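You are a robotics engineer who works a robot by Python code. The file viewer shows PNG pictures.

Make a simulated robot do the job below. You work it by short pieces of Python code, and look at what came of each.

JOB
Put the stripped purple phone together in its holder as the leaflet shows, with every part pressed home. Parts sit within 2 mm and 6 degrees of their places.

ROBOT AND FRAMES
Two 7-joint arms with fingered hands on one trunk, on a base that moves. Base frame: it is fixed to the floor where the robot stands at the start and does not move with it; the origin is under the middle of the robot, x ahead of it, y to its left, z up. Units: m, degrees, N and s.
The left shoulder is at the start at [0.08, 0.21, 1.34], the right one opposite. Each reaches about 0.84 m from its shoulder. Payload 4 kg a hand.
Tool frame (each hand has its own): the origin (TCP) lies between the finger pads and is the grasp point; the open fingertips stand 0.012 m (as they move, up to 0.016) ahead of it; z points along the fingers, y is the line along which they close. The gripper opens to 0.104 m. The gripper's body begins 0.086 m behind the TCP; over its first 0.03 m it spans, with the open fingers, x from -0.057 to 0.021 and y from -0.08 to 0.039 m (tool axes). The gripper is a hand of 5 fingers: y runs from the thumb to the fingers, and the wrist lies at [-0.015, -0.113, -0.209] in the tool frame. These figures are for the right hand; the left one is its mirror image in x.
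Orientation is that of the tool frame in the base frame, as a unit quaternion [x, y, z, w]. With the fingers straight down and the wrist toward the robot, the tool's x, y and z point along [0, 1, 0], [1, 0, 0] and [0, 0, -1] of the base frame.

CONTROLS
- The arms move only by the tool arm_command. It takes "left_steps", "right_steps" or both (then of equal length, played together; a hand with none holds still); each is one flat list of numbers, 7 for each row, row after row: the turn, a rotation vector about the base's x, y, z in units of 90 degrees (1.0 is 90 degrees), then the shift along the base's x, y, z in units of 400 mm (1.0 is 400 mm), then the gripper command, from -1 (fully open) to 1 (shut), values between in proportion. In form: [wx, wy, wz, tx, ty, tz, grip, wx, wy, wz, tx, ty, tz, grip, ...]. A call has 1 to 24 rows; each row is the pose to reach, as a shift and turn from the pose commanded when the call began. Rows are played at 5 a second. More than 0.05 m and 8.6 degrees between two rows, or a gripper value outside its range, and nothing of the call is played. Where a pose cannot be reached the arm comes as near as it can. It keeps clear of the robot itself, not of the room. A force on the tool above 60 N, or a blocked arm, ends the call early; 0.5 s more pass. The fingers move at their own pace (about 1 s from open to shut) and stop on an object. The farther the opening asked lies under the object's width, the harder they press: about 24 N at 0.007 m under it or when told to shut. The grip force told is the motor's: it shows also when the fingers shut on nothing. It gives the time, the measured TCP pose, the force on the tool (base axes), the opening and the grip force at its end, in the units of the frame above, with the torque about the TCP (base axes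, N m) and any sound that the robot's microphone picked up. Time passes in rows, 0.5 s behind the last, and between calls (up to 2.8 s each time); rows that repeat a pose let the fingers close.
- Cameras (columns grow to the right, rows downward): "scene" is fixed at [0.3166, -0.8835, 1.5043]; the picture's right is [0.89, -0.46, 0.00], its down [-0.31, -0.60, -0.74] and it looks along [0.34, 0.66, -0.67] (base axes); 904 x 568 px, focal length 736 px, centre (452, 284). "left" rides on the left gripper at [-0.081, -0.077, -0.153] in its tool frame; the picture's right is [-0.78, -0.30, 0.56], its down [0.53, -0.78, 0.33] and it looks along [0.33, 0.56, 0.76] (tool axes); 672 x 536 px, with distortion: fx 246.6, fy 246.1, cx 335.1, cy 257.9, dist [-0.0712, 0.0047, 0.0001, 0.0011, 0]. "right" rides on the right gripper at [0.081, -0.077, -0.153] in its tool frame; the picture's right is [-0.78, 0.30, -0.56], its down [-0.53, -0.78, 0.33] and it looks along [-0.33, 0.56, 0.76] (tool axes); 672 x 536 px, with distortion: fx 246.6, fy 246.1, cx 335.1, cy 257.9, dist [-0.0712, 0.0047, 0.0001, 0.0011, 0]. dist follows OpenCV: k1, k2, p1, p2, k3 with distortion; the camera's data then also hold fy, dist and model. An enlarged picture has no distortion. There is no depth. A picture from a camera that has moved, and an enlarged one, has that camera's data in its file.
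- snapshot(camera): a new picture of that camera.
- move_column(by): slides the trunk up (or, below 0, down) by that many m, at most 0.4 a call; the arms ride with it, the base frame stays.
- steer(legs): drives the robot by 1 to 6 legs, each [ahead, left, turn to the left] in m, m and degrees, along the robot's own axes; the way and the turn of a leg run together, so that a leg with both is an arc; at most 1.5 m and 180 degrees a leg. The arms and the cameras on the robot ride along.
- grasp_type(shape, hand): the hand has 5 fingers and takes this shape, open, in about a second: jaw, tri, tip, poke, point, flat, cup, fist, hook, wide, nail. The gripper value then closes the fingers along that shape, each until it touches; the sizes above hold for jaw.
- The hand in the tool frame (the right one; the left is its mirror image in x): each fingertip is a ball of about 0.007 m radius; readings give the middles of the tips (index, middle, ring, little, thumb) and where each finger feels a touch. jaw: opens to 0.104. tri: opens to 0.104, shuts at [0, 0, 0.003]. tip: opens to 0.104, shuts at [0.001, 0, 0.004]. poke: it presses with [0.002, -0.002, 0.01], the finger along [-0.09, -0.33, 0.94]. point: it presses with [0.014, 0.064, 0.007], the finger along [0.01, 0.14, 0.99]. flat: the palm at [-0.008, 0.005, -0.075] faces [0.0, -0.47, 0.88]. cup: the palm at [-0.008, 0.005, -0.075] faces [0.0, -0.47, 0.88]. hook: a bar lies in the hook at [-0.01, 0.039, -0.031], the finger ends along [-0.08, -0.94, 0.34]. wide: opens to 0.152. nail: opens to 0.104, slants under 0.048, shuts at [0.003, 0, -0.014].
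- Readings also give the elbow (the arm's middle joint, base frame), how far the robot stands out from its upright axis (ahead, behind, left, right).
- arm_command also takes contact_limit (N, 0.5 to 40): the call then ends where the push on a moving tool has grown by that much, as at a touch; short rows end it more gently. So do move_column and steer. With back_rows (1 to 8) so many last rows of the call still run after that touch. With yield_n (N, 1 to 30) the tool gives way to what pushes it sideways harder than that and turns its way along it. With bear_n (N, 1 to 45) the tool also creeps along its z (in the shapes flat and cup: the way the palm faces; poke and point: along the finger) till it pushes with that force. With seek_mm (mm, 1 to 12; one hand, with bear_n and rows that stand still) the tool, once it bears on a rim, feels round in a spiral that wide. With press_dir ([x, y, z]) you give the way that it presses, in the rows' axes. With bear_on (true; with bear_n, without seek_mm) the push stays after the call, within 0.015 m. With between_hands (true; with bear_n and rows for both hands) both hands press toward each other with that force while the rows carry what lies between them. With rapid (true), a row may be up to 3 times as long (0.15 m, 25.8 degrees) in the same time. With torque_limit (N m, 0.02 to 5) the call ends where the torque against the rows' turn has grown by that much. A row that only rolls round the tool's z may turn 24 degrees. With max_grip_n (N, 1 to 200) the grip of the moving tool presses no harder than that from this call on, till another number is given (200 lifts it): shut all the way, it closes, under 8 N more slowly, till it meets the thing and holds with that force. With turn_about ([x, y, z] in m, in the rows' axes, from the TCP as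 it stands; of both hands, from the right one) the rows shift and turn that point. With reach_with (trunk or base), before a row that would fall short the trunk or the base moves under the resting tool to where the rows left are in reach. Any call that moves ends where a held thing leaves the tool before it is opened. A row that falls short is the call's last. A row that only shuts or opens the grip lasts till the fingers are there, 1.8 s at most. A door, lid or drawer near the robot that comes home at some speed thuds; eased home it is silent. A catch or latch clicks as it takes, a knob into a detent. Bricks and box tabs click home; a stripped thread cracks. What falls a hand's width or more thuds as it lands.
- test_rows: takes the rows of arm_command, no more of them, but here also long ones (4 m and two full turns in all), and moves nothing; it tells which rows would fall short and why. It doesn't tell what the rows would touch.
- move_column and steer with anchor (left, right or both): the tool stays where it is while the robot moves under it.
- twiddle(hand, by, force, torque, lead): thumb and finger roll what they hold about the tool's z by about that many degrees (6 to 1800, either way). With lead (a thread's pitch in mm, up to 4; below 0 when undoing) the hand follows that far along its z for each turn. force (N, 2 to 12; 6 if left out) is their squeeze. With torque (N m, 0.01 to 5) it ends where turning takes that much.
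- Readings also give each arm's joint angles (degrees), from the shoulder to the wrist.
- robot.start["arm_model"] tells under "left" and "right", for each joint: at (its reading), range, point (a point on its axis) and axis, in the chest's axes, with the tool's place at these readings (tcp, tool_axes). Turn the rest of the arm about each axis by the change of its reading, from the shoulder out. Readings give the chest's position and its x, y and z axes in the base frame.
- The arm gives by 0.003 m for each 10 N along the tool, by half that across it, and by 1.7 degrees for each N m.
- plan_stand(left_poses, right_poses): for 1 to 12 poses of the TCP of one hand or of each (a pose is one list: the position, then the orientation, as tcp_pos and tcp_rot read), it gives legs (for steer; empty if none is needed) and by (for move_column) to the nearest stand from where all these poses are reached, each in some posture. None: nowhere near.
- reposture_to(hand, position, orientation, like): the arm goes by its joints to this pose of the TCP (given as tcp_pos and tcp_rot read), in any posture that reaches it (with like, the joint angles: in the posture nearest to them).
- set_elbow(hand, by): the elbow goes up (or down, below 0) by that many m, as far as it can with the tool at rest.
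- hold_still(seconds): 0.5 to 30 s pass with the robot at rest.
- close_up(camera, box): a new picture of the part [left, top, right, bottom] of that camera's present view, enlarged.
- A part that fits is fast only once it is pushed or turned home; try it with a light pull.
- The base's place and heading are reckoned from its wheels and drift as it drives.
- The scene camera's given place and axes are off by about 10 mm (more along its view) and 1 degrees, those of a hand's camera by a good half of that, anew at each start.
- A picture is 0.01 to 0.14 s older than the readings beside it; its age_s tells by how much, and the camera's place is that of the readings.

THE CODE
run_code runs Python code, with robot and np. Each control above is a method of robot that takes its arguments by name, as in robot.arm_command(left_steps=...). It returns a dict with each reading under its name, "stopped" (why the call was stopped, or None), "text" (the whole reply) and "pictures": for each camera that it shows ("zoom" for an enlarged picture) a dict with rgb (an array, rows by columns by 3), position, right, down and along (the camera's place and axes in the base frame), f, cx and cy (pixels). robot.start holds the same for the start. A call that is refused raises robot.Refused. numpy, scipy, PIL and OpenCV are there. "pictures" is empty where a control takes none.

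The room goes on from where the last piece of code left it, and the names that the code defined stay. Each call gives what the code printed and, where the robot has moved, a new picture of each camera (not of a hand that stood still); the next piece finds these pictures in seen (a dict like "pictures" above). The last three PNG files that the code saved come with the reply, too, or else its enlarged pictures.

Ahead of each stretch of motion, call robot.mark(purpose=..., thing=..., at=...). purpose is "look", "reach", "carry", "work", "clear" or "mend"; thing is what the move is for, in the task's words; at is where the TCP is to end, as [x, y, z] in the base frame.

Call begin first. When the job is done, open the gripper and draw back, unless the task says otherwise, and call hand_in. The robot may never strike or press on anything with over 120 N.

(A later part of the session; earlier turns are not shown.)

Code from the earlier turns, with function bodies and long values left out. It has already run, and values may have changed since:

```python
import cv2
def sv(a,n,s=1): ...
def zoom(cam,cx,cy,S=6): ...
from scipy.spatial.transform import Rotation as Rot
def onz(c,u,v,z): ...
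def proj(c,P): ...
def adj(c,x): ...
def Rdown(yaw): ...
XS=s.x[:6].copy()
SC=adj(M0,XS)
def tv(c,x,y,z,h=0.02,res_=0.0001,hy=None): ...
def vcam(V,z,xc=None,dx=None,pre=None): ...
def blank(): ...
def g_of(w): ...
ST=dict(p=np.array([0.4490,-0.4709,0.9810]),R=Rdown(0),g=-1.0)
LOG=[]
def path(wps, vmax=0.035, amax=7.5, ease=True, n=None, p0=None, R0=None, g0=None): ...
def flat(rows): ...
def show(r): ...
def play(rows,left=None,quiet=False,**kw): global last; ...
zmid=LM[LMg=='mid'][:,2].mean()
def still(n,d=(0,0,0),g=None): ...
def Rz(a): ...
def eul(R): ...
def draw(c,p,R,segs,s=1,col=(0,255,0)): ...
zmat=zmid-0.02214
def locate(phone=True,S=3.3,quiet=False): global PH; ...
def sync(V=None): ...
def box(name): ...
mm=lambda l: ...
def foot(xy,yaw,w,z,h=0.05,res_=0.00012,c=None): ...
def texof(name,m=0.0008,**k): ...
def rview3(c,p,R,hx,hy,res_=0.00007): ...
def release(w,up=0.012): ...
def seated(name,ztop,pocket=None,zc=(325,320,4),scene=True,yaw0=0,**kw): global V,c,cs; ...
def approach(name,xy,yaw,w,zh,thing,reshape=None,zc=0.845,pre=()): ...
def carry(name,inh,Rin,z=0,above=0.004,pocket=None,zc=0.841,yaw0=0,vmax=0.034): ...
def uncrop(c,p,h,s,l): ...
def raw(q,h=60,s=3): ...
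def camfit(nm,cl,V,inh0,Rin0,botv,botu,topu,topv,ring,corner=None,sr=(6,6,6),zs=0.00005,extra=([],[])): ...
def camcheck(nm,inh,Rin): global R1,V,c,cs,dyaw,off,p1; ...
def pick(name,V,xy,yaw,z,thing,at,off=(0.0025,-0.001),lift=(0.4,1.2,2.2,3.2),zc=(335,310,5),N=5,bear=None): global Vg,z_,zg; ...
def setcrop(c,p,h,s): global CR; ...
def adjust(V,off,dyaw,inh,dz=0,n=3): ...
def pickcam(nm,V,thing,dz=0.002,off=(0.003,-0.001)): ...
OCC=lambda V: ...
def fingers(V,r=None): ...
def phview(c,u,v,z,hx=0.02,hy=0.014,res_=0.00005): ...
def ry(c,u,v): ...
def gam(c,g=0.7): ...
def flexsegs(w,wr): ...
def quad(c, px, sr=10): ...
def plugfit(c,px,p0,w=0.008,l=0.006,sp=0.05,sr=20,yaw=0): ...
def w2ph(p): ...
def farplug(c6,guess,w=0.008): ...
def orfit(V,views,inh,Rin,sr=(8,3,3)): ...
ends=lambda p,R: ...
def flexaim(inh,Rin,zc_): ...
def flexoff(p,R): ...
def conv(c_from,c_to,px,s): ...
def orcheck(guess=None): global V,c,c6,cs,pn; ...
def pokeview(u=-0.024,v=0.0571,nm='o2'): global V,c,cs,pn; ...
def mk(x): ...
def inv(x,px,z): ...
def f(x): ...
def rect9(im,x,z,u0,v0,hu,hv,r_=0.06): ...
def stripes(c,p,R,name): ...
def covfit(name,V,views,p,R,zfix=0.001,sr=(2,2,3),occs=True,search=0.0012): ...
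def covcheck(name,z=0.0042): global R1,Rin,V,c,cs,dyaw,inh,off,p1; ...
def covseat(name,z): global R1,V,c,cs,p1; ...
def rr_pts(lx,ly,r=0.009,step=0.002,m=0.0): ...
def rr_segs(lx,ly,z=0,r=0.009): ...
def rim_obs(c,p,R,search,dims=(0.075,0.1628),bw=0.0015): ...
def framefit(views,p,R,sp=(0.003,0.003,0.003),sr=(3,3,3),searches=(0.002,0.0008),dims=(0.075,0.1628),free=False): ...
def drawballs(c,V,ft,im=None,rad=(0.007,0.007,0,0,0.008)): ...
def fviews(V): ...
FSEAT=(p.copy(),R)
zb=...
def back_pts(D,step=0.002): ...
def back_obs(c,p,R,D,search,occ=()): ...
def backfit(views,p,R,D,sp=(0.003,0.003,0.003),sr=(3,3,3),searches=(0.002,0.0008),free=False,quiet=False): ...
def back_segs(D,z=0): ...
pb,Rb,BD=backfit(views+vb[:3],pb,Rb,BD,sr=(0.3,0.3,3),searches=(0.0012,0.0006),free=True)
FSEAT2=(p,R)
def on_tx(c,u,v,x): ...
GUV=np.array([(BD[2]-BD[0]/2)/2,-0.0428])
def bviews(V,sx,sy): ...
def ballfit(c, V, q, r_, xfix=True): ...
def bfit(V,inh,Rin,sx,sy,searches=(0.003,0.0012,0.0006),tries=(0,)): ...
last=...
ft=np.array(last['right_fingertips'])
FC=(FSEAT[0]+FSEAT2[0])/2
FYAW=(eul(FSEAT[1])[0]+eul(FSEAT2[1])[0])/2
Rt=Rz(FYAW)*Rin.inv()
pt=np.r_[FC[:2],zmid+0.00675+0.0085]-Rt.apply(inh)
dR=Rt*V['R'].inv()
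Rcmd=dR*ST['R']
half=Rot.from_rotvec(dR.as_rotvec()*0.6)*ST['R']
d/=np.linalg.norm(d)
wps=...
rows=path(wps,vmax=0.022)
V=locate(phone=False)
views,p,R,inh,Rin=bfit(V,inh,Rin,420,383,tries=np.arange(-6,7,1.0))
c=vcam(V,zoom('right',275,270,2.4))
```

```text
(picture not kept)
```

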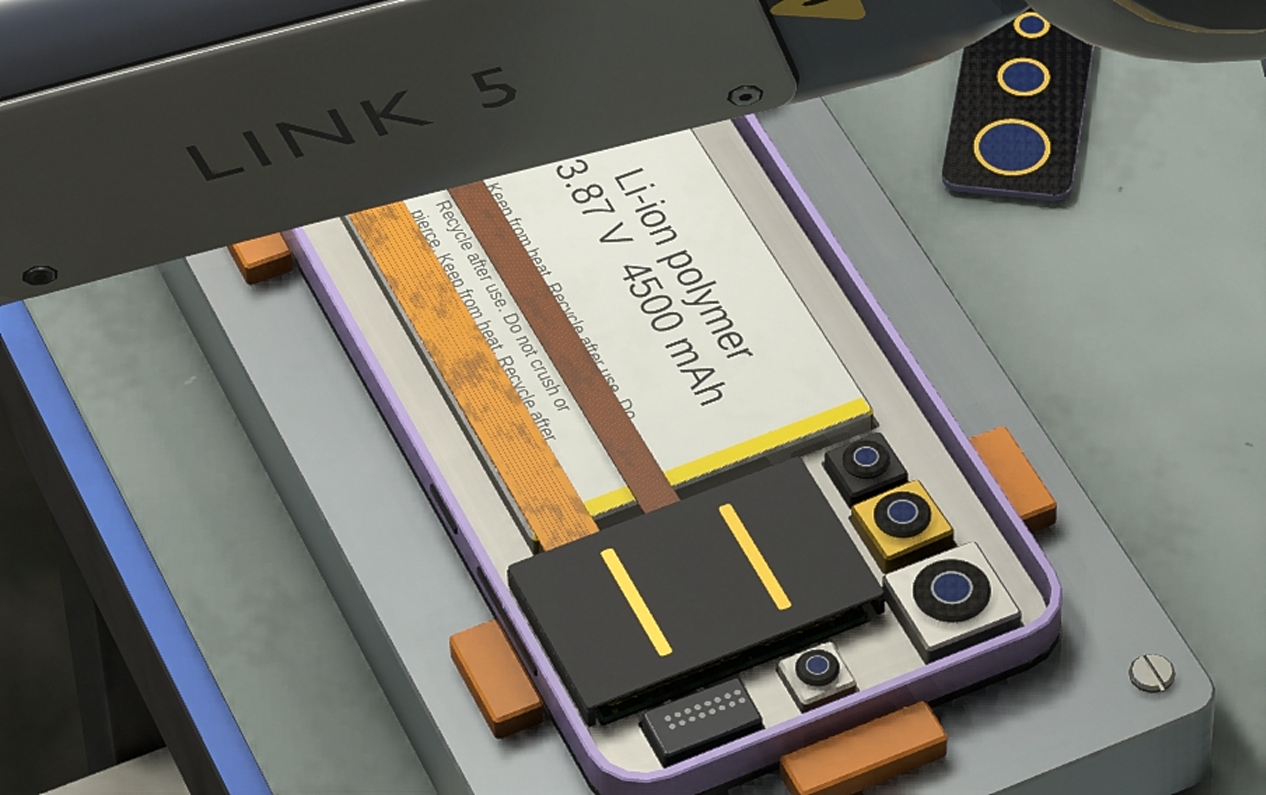

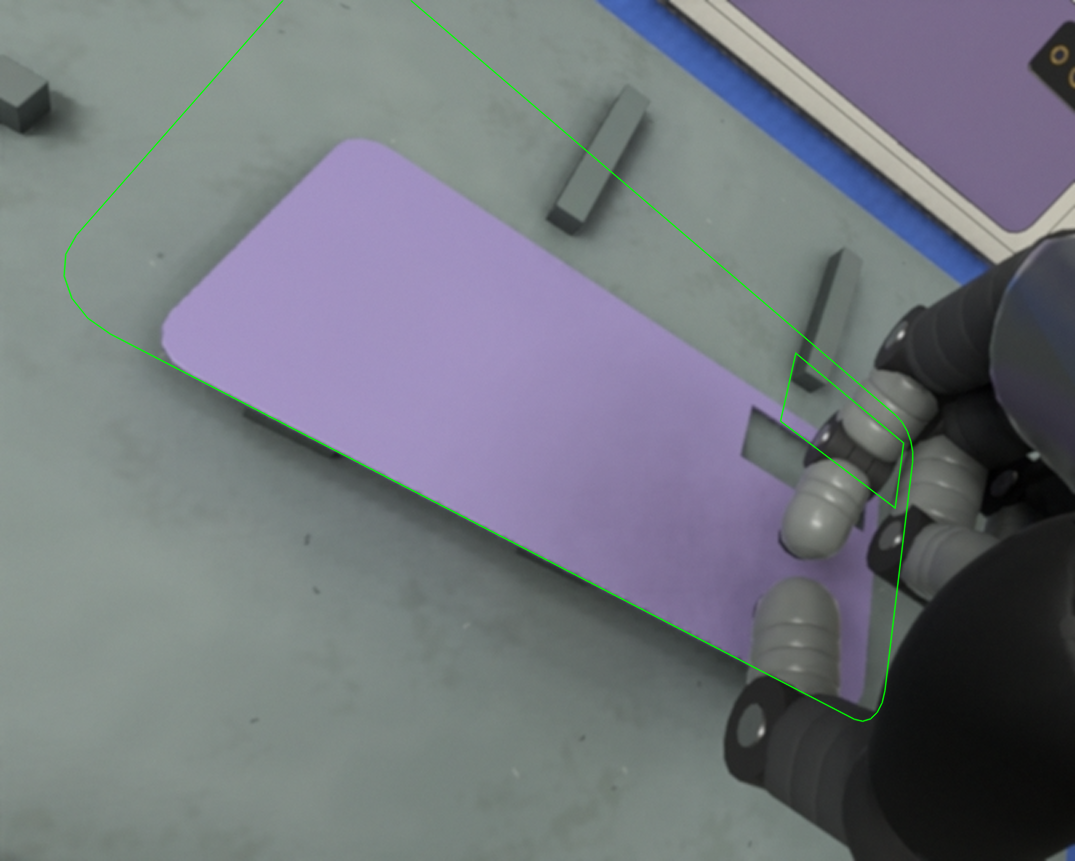

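```python
V=locate(phone=False)
c=vcam(V,zoom('right',275,270,2.4))
zq=zmat+0.0104
Q=np.array([onz(c,q[0]/1.6,q[1]/1.6,zq) for q in((752,405),(741,454),(190,375),(700,640),(400,152),(740,365),(175,308),(335,146))]);print(Q)
e=Q[3]-Q[2];yw=np.degrees(np.arctan2(e[0],-e[1]));print(yw)
pq=Q[1]-Rz(yw).apply([BD[2],BD[5],0])
views=[vcam(V,zoom('right',235,235,4)),vcam(V,zoom('right',280,300,4)),vcam(V,zoom('right',335,280,6)),adj(zoom('scene',590,395,6),XS)]
p,R,_=backfit(views,pq,Rz(yw),BD,searches=(0.004,0.002,0.001,0.0006),sr=(5,5,5))
print(p[2]-zmat)
sv(draw(views[3],p,R,back_segs(BD),1.4),'a.png');sv(draw(c,p,R,back_segs(BD),1.6),'b.png')
# the blocks as they were at the start, with the plate's outline
im=np.ascontiguousarray(tv(SC,0.72,-0.41,zmat+0.0095,0.11,0.0002));
for a,b,_ in back_segs(BD):
    A,B=[p+R.apply(x) for x in(a,b)];px=lambda q:(int((-0.41+0.11-q[1])/0.0002),int((0.72+0.11-q[0])/0.0002));cv2.line(im,px(A),px(B),(255,0,0),1)
sv(im,'c.png')
```

```text
fit [(46, 0.16)] tool [ 0.6974 -0.4502  0.8434] yaw -3.17 z [ 0.0018 -0.0168] | phone [-0.08  0.13 -0.03]
[[ 0.7496 -0.4461  0.813 ]
 [ 0.7351 -0.4473  0.813 ]
 [ 0.6921 -0.3371  0.813 ]
 [ 0.6877 -0.4516  0.813 ]
 [ 0.7589 -0.3437  0.813 ]
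 [ 0.7585 -0.4392  0.813 ]
 [ 0.7022 -0.3285  0.813 ]
 [ 0.7512 -0.3328  0.813 ]]
-2.234331824914547
back [(102, 0.28), (128, 0.31), (83, 0.26), (127, 0.57)] D [ 77.07 164.93  13.78  32.7  -77.87 -34.96] [ 0.7242 -0.413   0.8129] [-2.23 12.67  0.35]
0.010316527141856047
at 376 s; pictures: a.png, b.png, c.png
```

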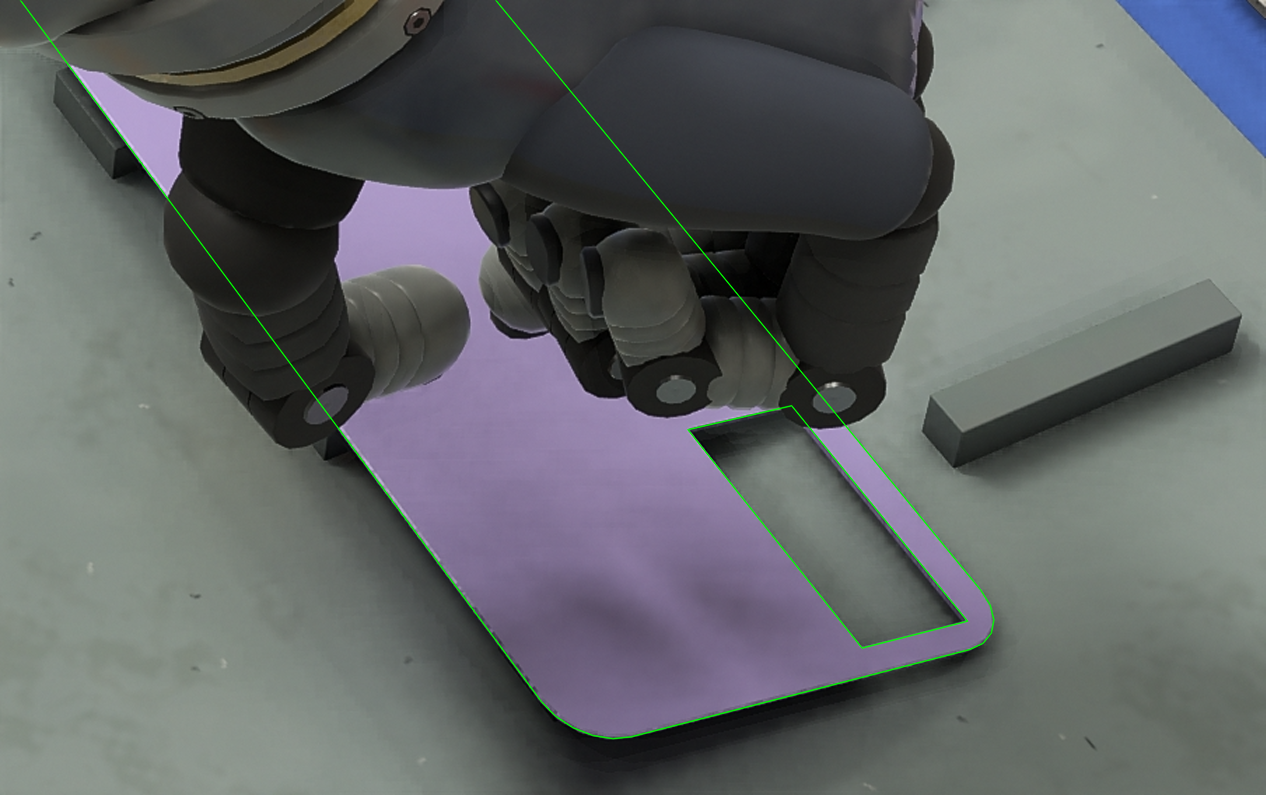

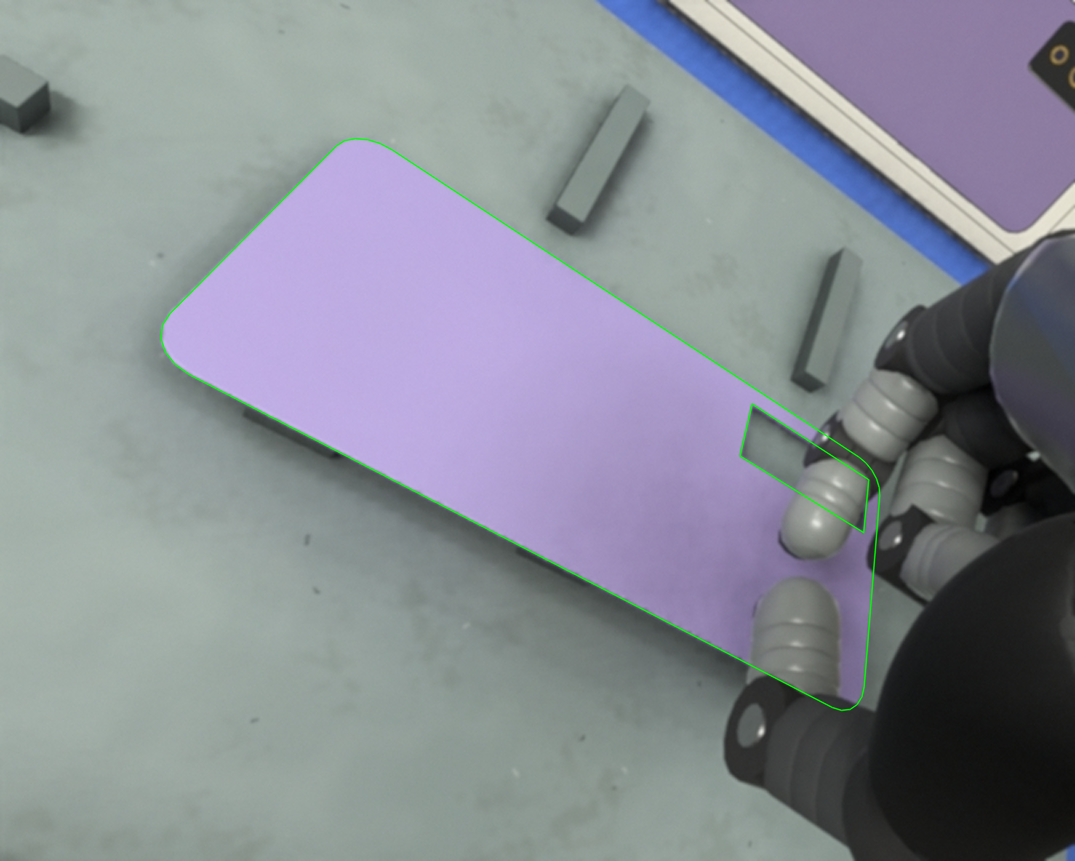

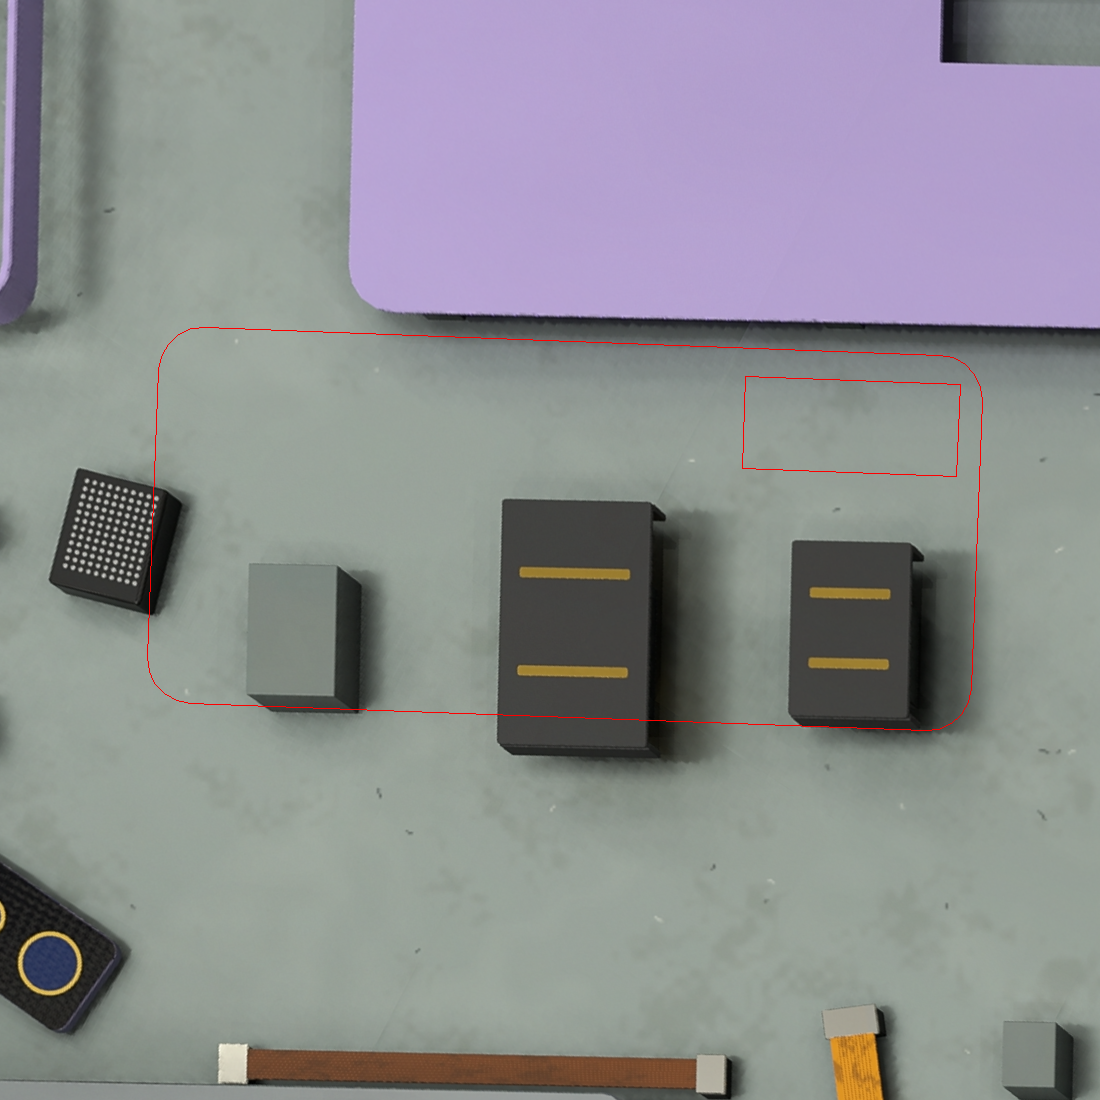

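```python
pb,Rb=p.copy(),R
c=adj(zoom('scene',570,385,24),XS);sv(gam(c,0.6)['rgb'],'a.png',1.5)
c=vcam(V,zoom('right',345,305,12));sv(gam(c,0.7)['rgb'],'b.png',1.6)
c=zoom('left',336,300,3);sv(c['rgb'],'c.png',1.5)
```

```text
at 376 s; pictures: a.png, b.png, c.png
```

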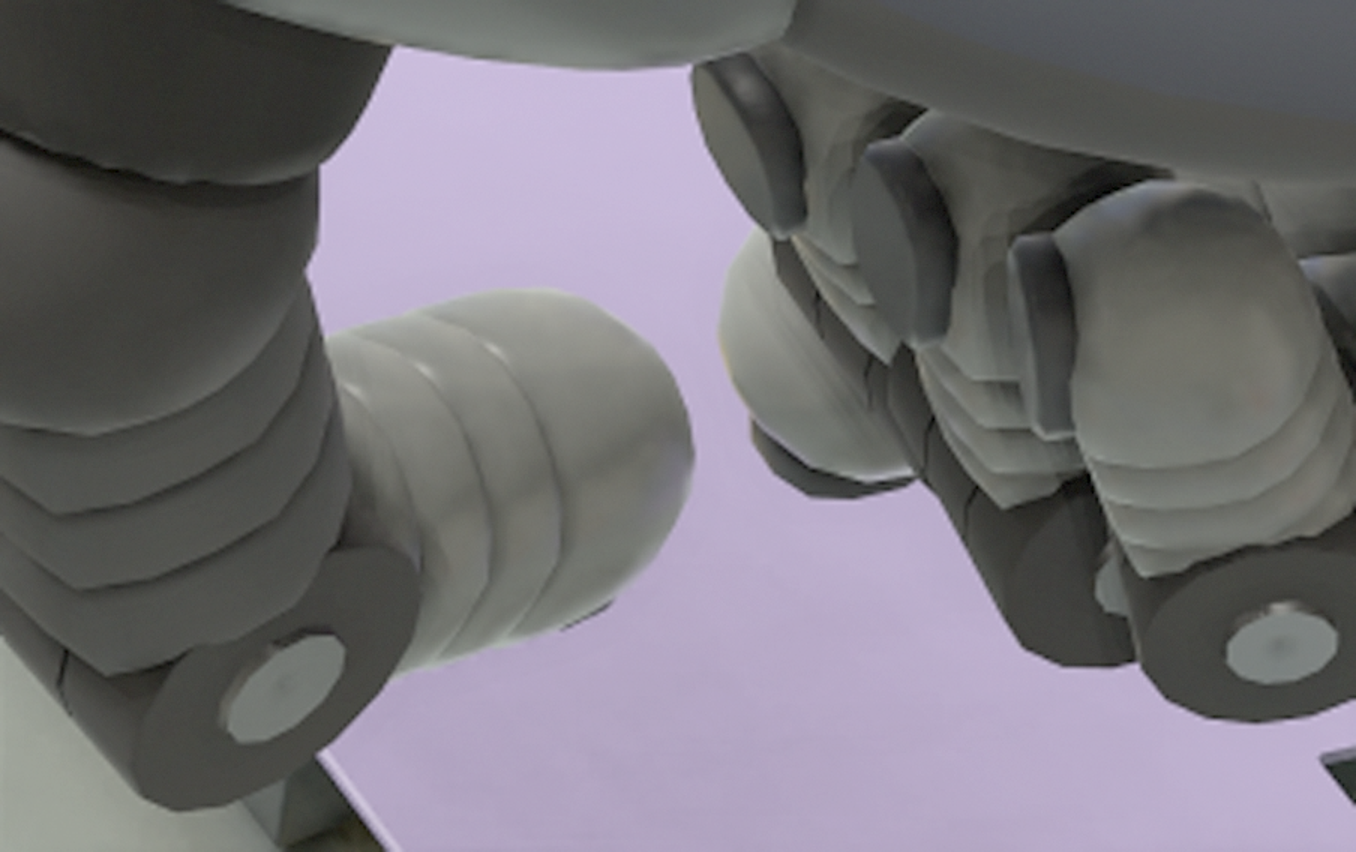

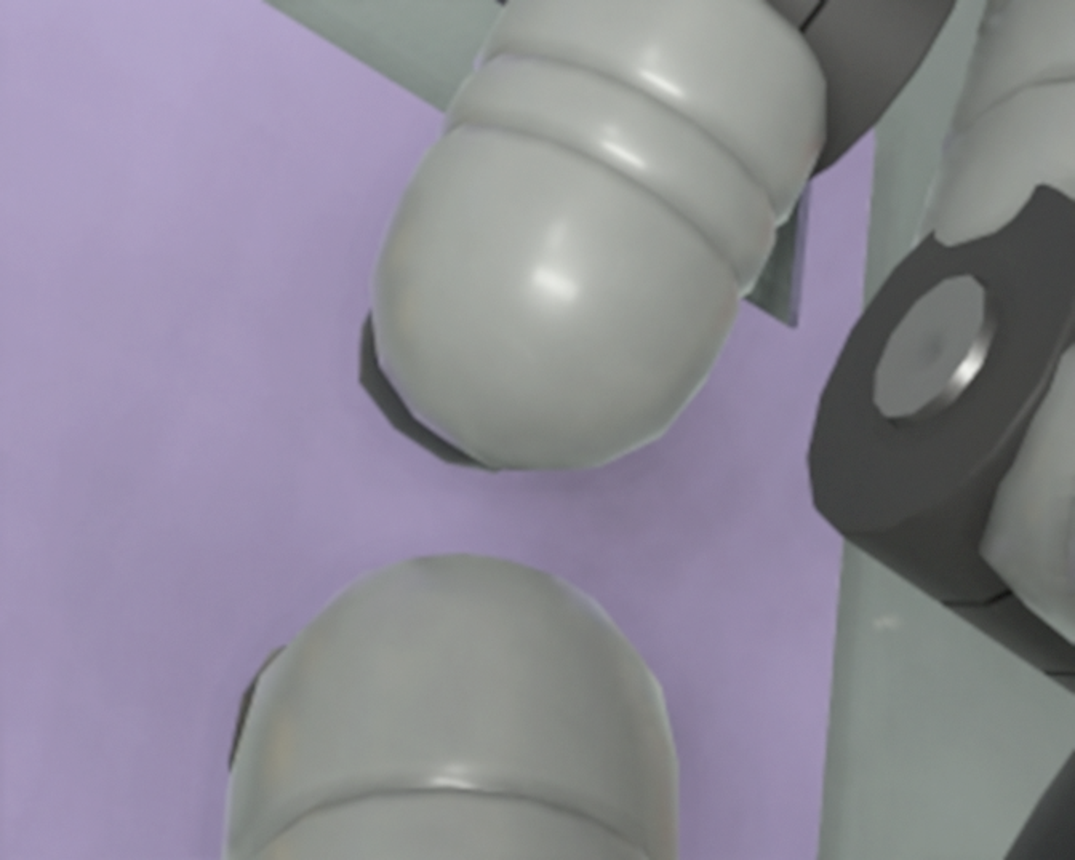

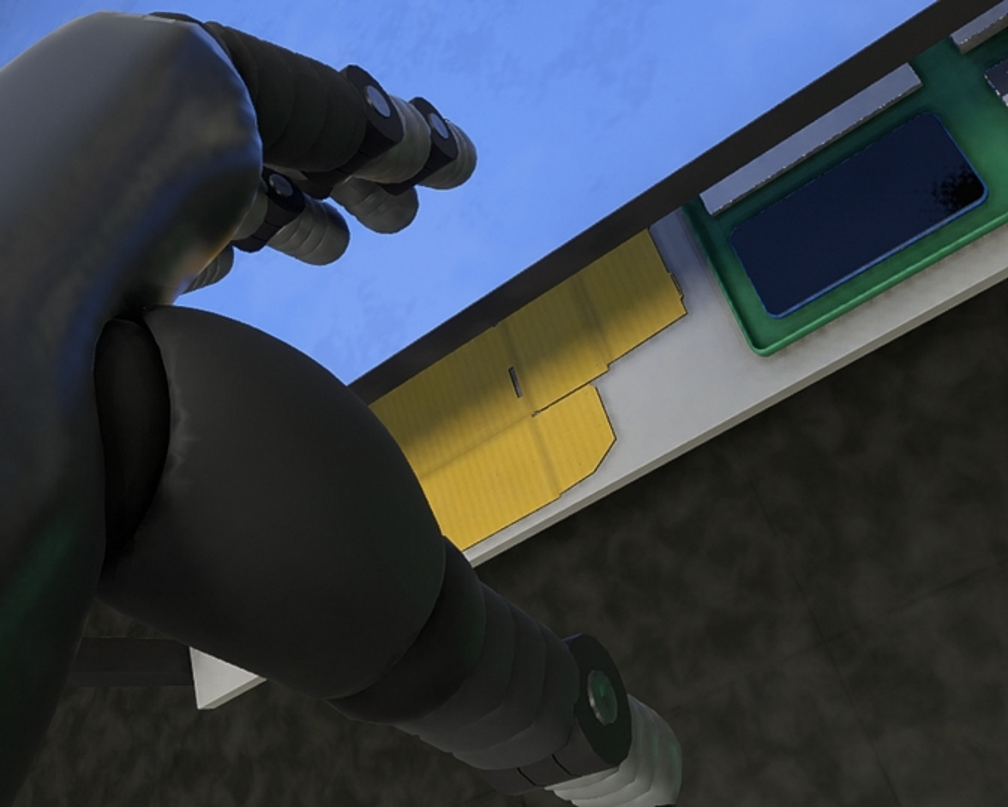

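```python
c=zb[0]
for nm,top,bot in(('#2',[(97,363),(146,426),(29,472)],[(146,426,141,461),(29,472,26,505)]),('#3',[(161,613),(246,577),(288,631),(202,668)],[(288,631,283,667),(202,668,198,702)])):
    hs=[]
    for a in bot:
        b=onz(c,a[2]/1.4,a[3]/1.4,zmat);zs=np.linspace(0,0.014,141);uv=proj(c,np.c_[np.tile(b[:2],(141,1)),zmat+zs])*1.4;hs.append(zs[np.argmin(np.linalg.norm(uv-a[:2],axis=1))])
    T_=np.array([onz(c,q[0]/1.4,q[1]/1.4,zmat+np.mean(hs)) for q in top]);print(nm,hs,np.round(T_,4).tolist(),'in plate',np.round(Rb.inv().apply(T_-pb)*1000,1).tolist())
print('corners',[np.round(pb+Rb.apply([a*BD[0]/2,b*0.072,0])-[0,0,zmat],4) for a in(-1,1) for b in(-1,1)])
Gw=pb+Rb.apply([*GUV,0]);print(Gw)
Rt=Rb*Rot.from_euler('y',-1.5,degrees=True)*Rdown(1.5)
hov=Gw-Rt.apply([0.0013,-0.0004,0.0005]);print(hov)
sync(V)
dR=Rt*V['R'].inv();Rcmd=dR*ST['R'];print(np.degrees(dR.as_rotvec()),np.degrees((ST['R']*V['R'].inv()).as_rotvec()))
g1=g_of(0.051)
rows=path([(hov-Rt.apply([0,0,0.012]),Rcmd,g1),(hov,None,g1)],vmax=0.012,amax=4)
print(np.round(rows[:,3:6]*1000,1),robot.test_rows(right_steps=flat(rows))['text']);blank()
```

```text
#2 [np.float64(0.0103), np.float64(0.0097)] [[0.7183, -0.4075, 0.8126], [0.7176, -0.4251, 0.8126], [0.6914, -0.4243, 0.8126]] in plate [[-5.9, 5.3, -1.6], [-5.8, -12.4, -1.7], [-31.5, -12.5, -7.4]]
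#3 [np.float64(0.0106), np.float64(0.01)] [[0.6943, -0.4639, 0.8129], [0.7132, -0.4642, 0.8129], [0.7127, -0.4781, 0.8129], [0.6937, -0.4777, 0.8129]] in plate [[-27.2, -52.0, -6.3], [-8.8, -51.6, -2.1], [-8.7, -65.5, -2.1], [-27.2, -65.9, -6.3]]
corners [array([ 0.6839, -0.4835,  0.0189]), array([ 0.6893, -0.3396,  0.0186]), array([ 0.759 , -0.4864,  0.002 ]), array([ 0.7645, -0.3425,  0.0017])]
[ 0.7105 -0.4553  0.8158]
[ 0.711  -0.4566  0.8162]
[ 1.4841 11.2901  2.3758] [-4.941  -0.5974  4.5698]
[[  2.3  -0.9  -2.2]
 [  6.8  -2.8  -6.6]
 [ 11.4  -4.6 -11.1]
 [ 15.9  -6.4 -15.5]
 [ 14.4  -6.4 -23.3]
 [ 13.6  -6.4 -27.2]] every row is in reach
right fingertips at the last pose, as now bent (base frame): [[0.72, -0.451, 0.828], [0.715, -0.464, 0.863], [0.714, -0.48, 0.873], [0.714, -0.492, 0.879], [0.701, -0.453, 0.833]]
at 376 s; pictures: scene, z.png
```

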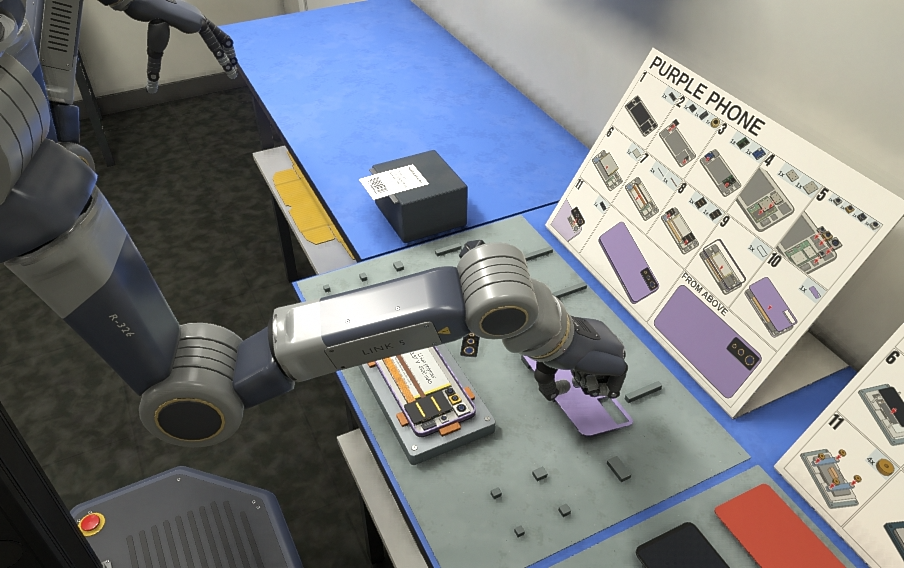

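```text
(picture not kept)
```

```python
ST['R']=V['R'];ST['g']=1.0
robot.mark(purpose='mend',thing='back',at=[float(a) for a in Gw-Rt.apply([0.0013,-0.0004,-0.0116])])
rows=path([(hov-Rt.apply([0,0,0.012]),Rt,g1),(hov,None,g1)],vmax=0.012,amax=4)
r=play(list(rows)+[rows[-1]],max_grip_n=200)
def bviews(V,sx,sy): return [vcam(V,zoom('right',215,225,3.3)),vcam(V,zoom('right',285,315,4)),vcam(V,zoom('right',350,295,5)),adj(zoom('scene',sx,sy,5.5),XS)]
def blook(sx=585,sy=385,sp=(0.002,0.002,0.002),sr=(4,4,2),searches=(0.002,0.001,0.0006),p0=None,R0=None):
    global V,views
    V=locate(phone=False);views=bviews(V,sx,sy)
    p,R,_=backfit(views,pb if p0 is None else p0,Rb if R0 is None else R0,BD,searches=searches,sp=sp,sr=sr)
    ft=np.array(last['right_fingertips'])
    print('tips in plate',[np.round(R.inv().apply(V['p']+V['R'].apply(ft[i])-p)*1000,1) for i in(0,4)],'G in tool',V['R'].inv().apply(p+R.apply([*GUV,0])-V['p']),'rel',eul(R.inv()*V['R']*Rdown(0).inv()))
    sv(drawballs(views[3],V,ft,draw(views[3],p,R,back_segs(BD),1.3),rad=(0.007,0,0,0,0.008)),'a.png')
    c=vcam(V,zoom('right',340,310,4.5));sv(drawballs(c,V,ft,draw(c,p,R,back_segs(BD),1.5),rad=(0.007,0,0,0,0.008)),'b.png')
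    return p,R
p,R=blook()
```

```text
stop: None | t 377.5 pos [0.7113, -0.4568, 0.8161] cmd [ 0.711  -0.4566  0.8162] yaw -0.8 F [0.3, 0.7, -0.9] w 0.0502 gf 0.0 tips [0.0011, 0.0328, -0.0124] [0.0014, -0.0329, -0.0128]
   > right joints allow a turn about the tool's z of: [100.0, -60.0]
fit [(38, 0.19)] tool [ 0.7115 -0.457   0.8165] yaw -0.75 z [-0.1917  0.0087] | phone [-0.08  0.13 -0.03]
back [(93, 0.31), (72, 0.18), (53, 0.14), (89, 2.68)] D [ 77.07 164.93  13.78  32.7  -77.87 -34.96] [ 0.7242 -0.413   0.8131] [-2.34 12.98  0.17]
tips in plate [array([ 21. , -42.7,  14.1]), array([-44.7, -44.2,  12.3])] G in tool [ 0.0018 -0.001   0.0006] rel [ 1.58 -1.91  0.41]
at 378 s; pictures: scene, right, a.png, b.png
```

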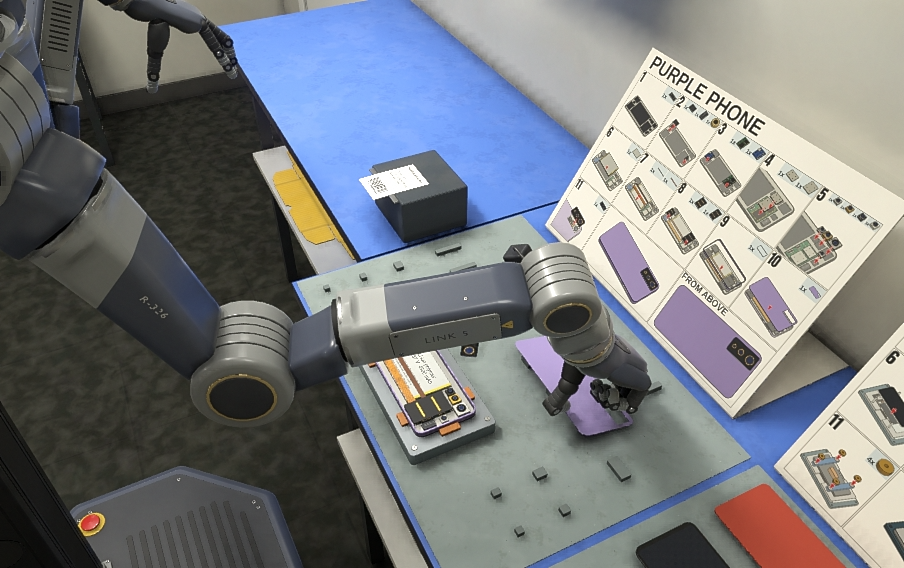

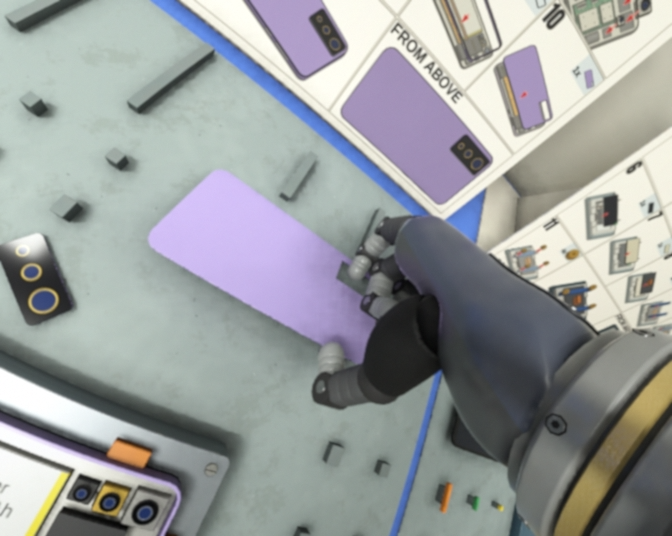

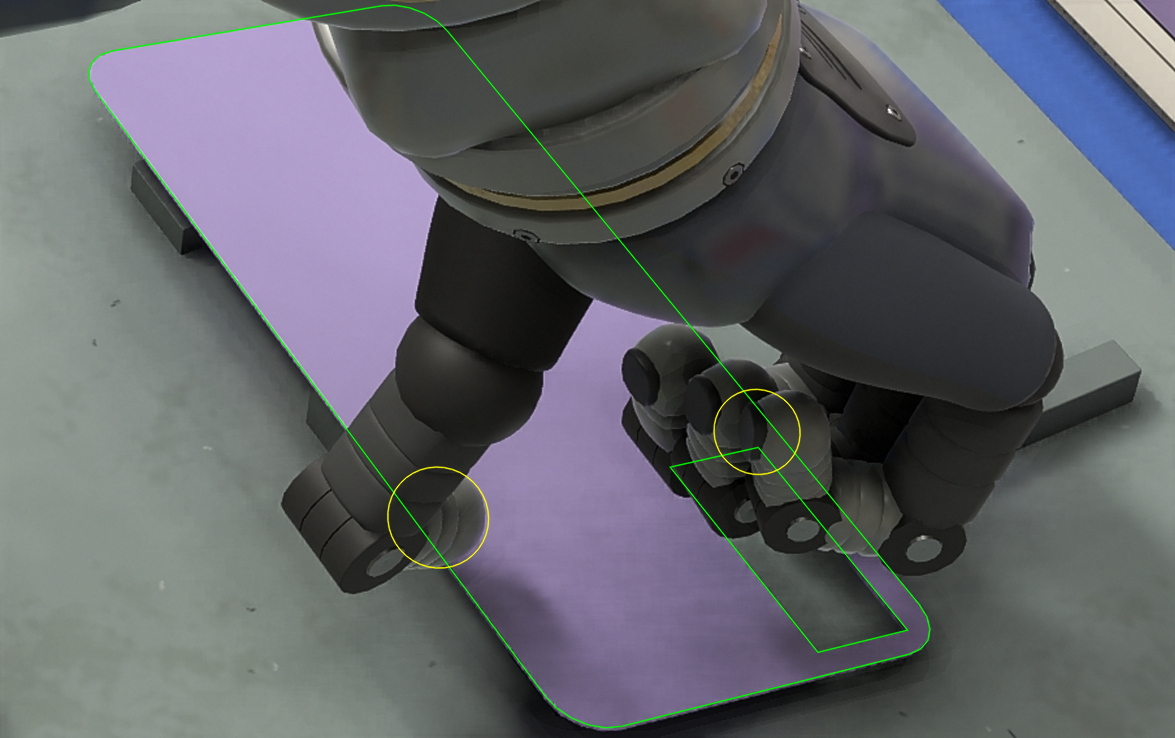

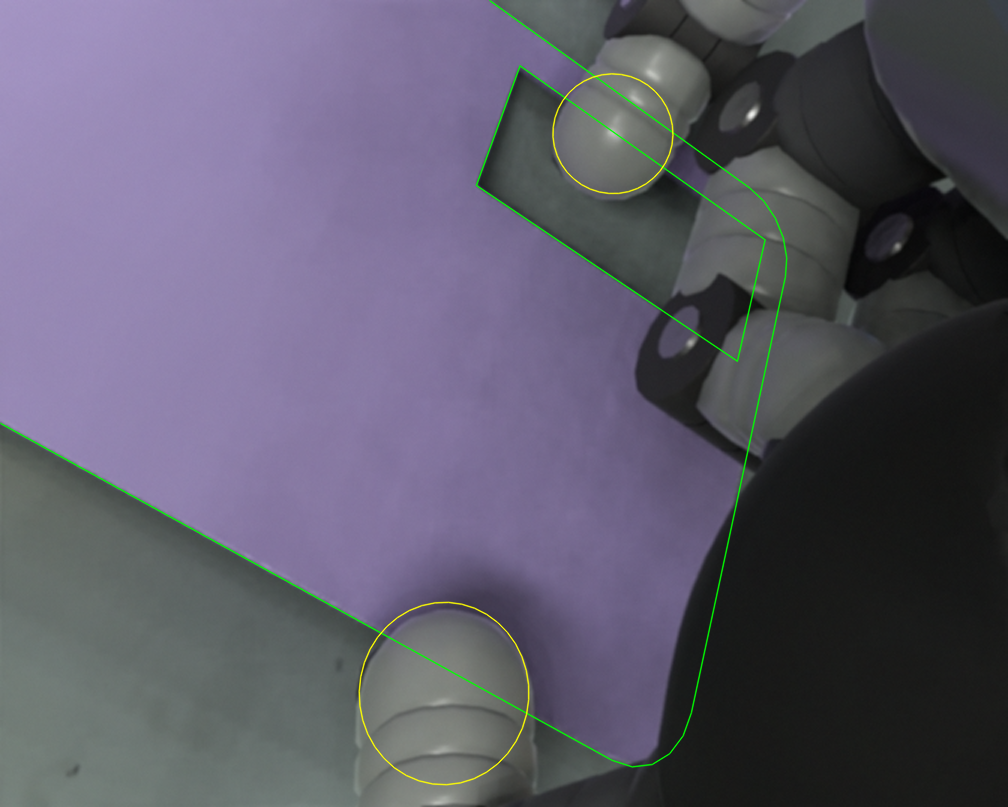

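```python
pb,Rb=p.copy(),R
gt=V['R'].inv().apply(p+R.apply([*GUV,0])-V['p'])
d=V['R'].apply(gt-np.array([0.0016,-0.0005,-0.0094]))+[0,-0.0004,0];print(d)
sync(V)
r=play([[0,0,0,*(d*k),ST['g']] for k in(0.4,0.8,1.0)],contact_limit=3)
p,R=blook()
```

```text
[-0.0024 -0.0001 -0.0097]
stop: None | t 378.6 pos [0.7094, -0.4555, 0.807] cmd [ 0.7091 -0.4572  0.8068] yaw -0.8 F [0.1, 0.3, -0.4] w 0.0505 gf 0.0 tips [0.0013, 0.0319, -0.0106] [0.0014, -0.0329, -0.0128]
   > right joints allow a turn about the tool's z of: [100.0, -60.0]
fit [(38, 0.15)] tool [ 0.7088 -0.4565  0.806 ] yaw -0.78 z [-0.1908  0.0085] | phone [-0.08  0.13 -0.03]
back [(92, 0.2), (49, 0.29), (30, 0.47), (54, 0.58)] D [ 77.07 164.93  13.78  32.7  -77.87 -34.96] [ 0.7242 -0.4133  0.8136] [-2.74 13.39  1.41]
tips in plate [array([ 20. , -41.6,   2. ]), array([-44.8, -43.4,   1.5])] G in tool [ 0.0011 -0.0006 -0.01  ] rel [ 1.67 -2.43 -0.78]
at 379 s; pictures: scene, right, a.png, b.png
```

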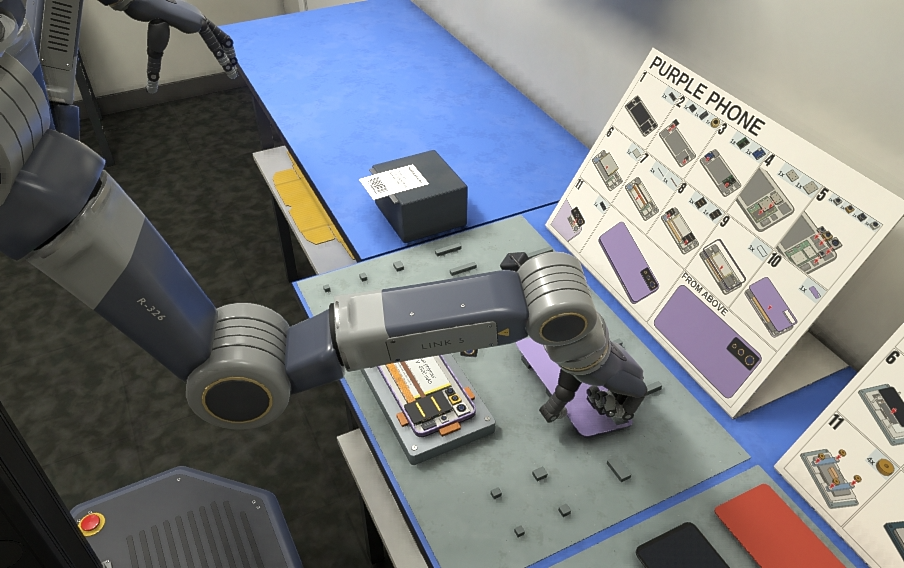

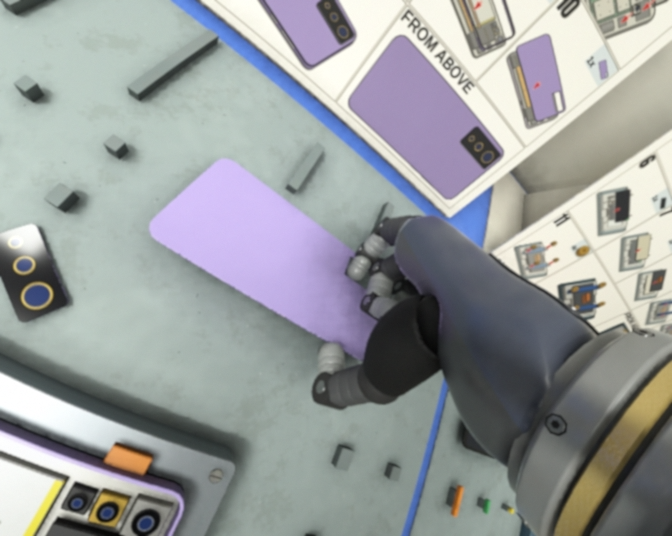

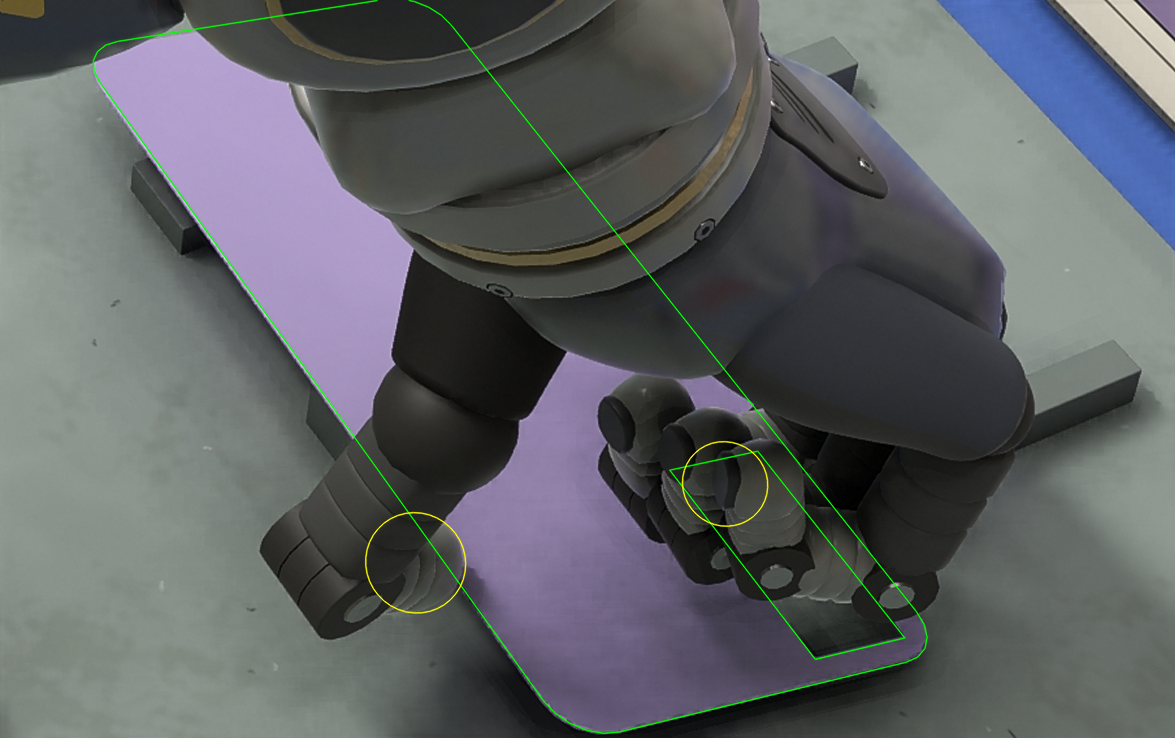

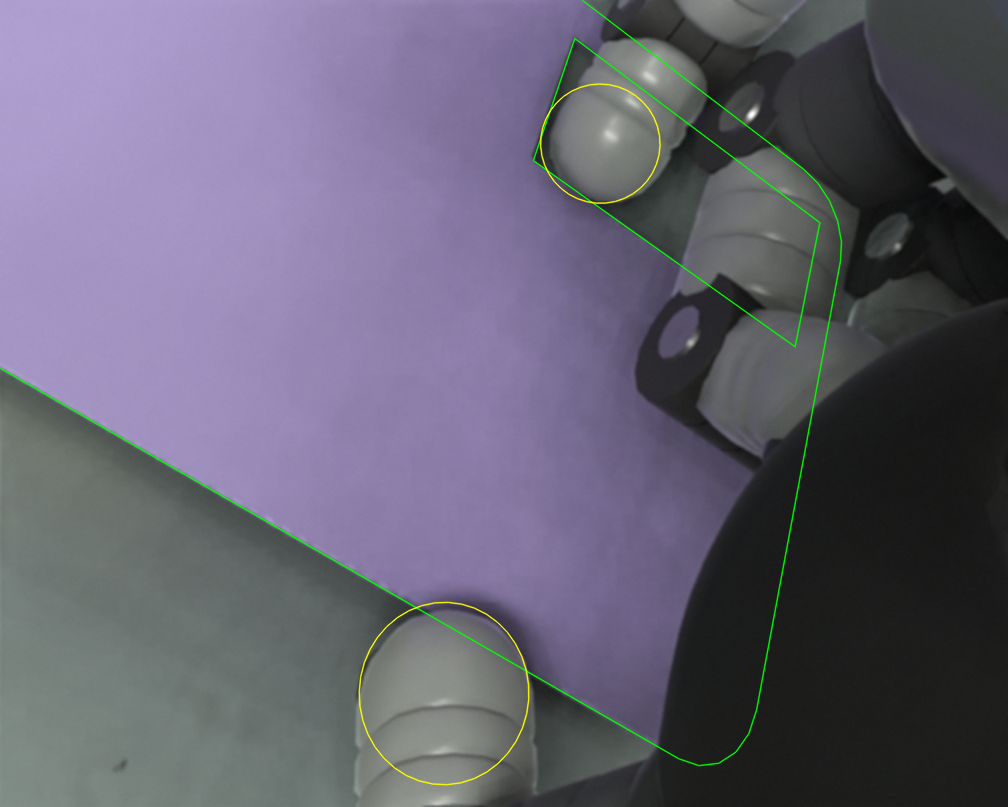

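```python
pb,Rb=p.copy(),R
sync(V);zt_=V['R'].apply([0,0,1.0]);sh=np.array([0,-0.0007,0])
g2=g_of(0.0435)
r=play([[0,0,0,*(zt_*a+sh*b),g_] for a,b,g_ in((0.0007,0.6,g_of(0.047)),(0.0016,1,g2),(0.002,1,g2),(0.002,1,g2),(0.002,1,g2))])
p,R=blook(searches=(0.003,0.0012,0.0006))
```

```text
stop: None | t 380.3 pos [0.7078, -0.4564, 0.8061] cmd [ 0.7085 -0.4572  0.8041] yaw -0.8 F [1.0, -0.7, 3.3] w 0.0447 gf 4.3 tips [0.0014, 0.0304, -0.0139] [0.0014, -0.0292, -0.014]
   > right_mean force: [1.54, -0.16, 2.59]
   > right_touch: [[0.0011, 0.0262, -0.0091], -, -, -, [0.0035, -0.0247, -0.0085]]
   > right joints allow a turn about the tool's z of: [100.0, -60.0]
fit [(36, 0.2)] tool [ 0.7082 -0.4572  0.8059] yaw -0.78 z [-0.1899  0.0079] | phone [-0.08  0.13 -0.03]
back [(92, 0.17), (47, 0.14), (28, 0.17), (51, 3.26)] D [ 77.07 164.93  13.78  32.7  -77.87 -34.96] [ 0.7242 -0.413   0.8134] [-2.85 10.56  0.97]
tips in plate [array([ 18.2, -42.4,   4.1]), array([-41.4, -44.4,   4.6])] G in tool [ 0.002  -0.0001 -0.0096] rel [ 1.89  0.36 -0.52]
at 380 s; pictures: scene, right, a.png, b.png
```

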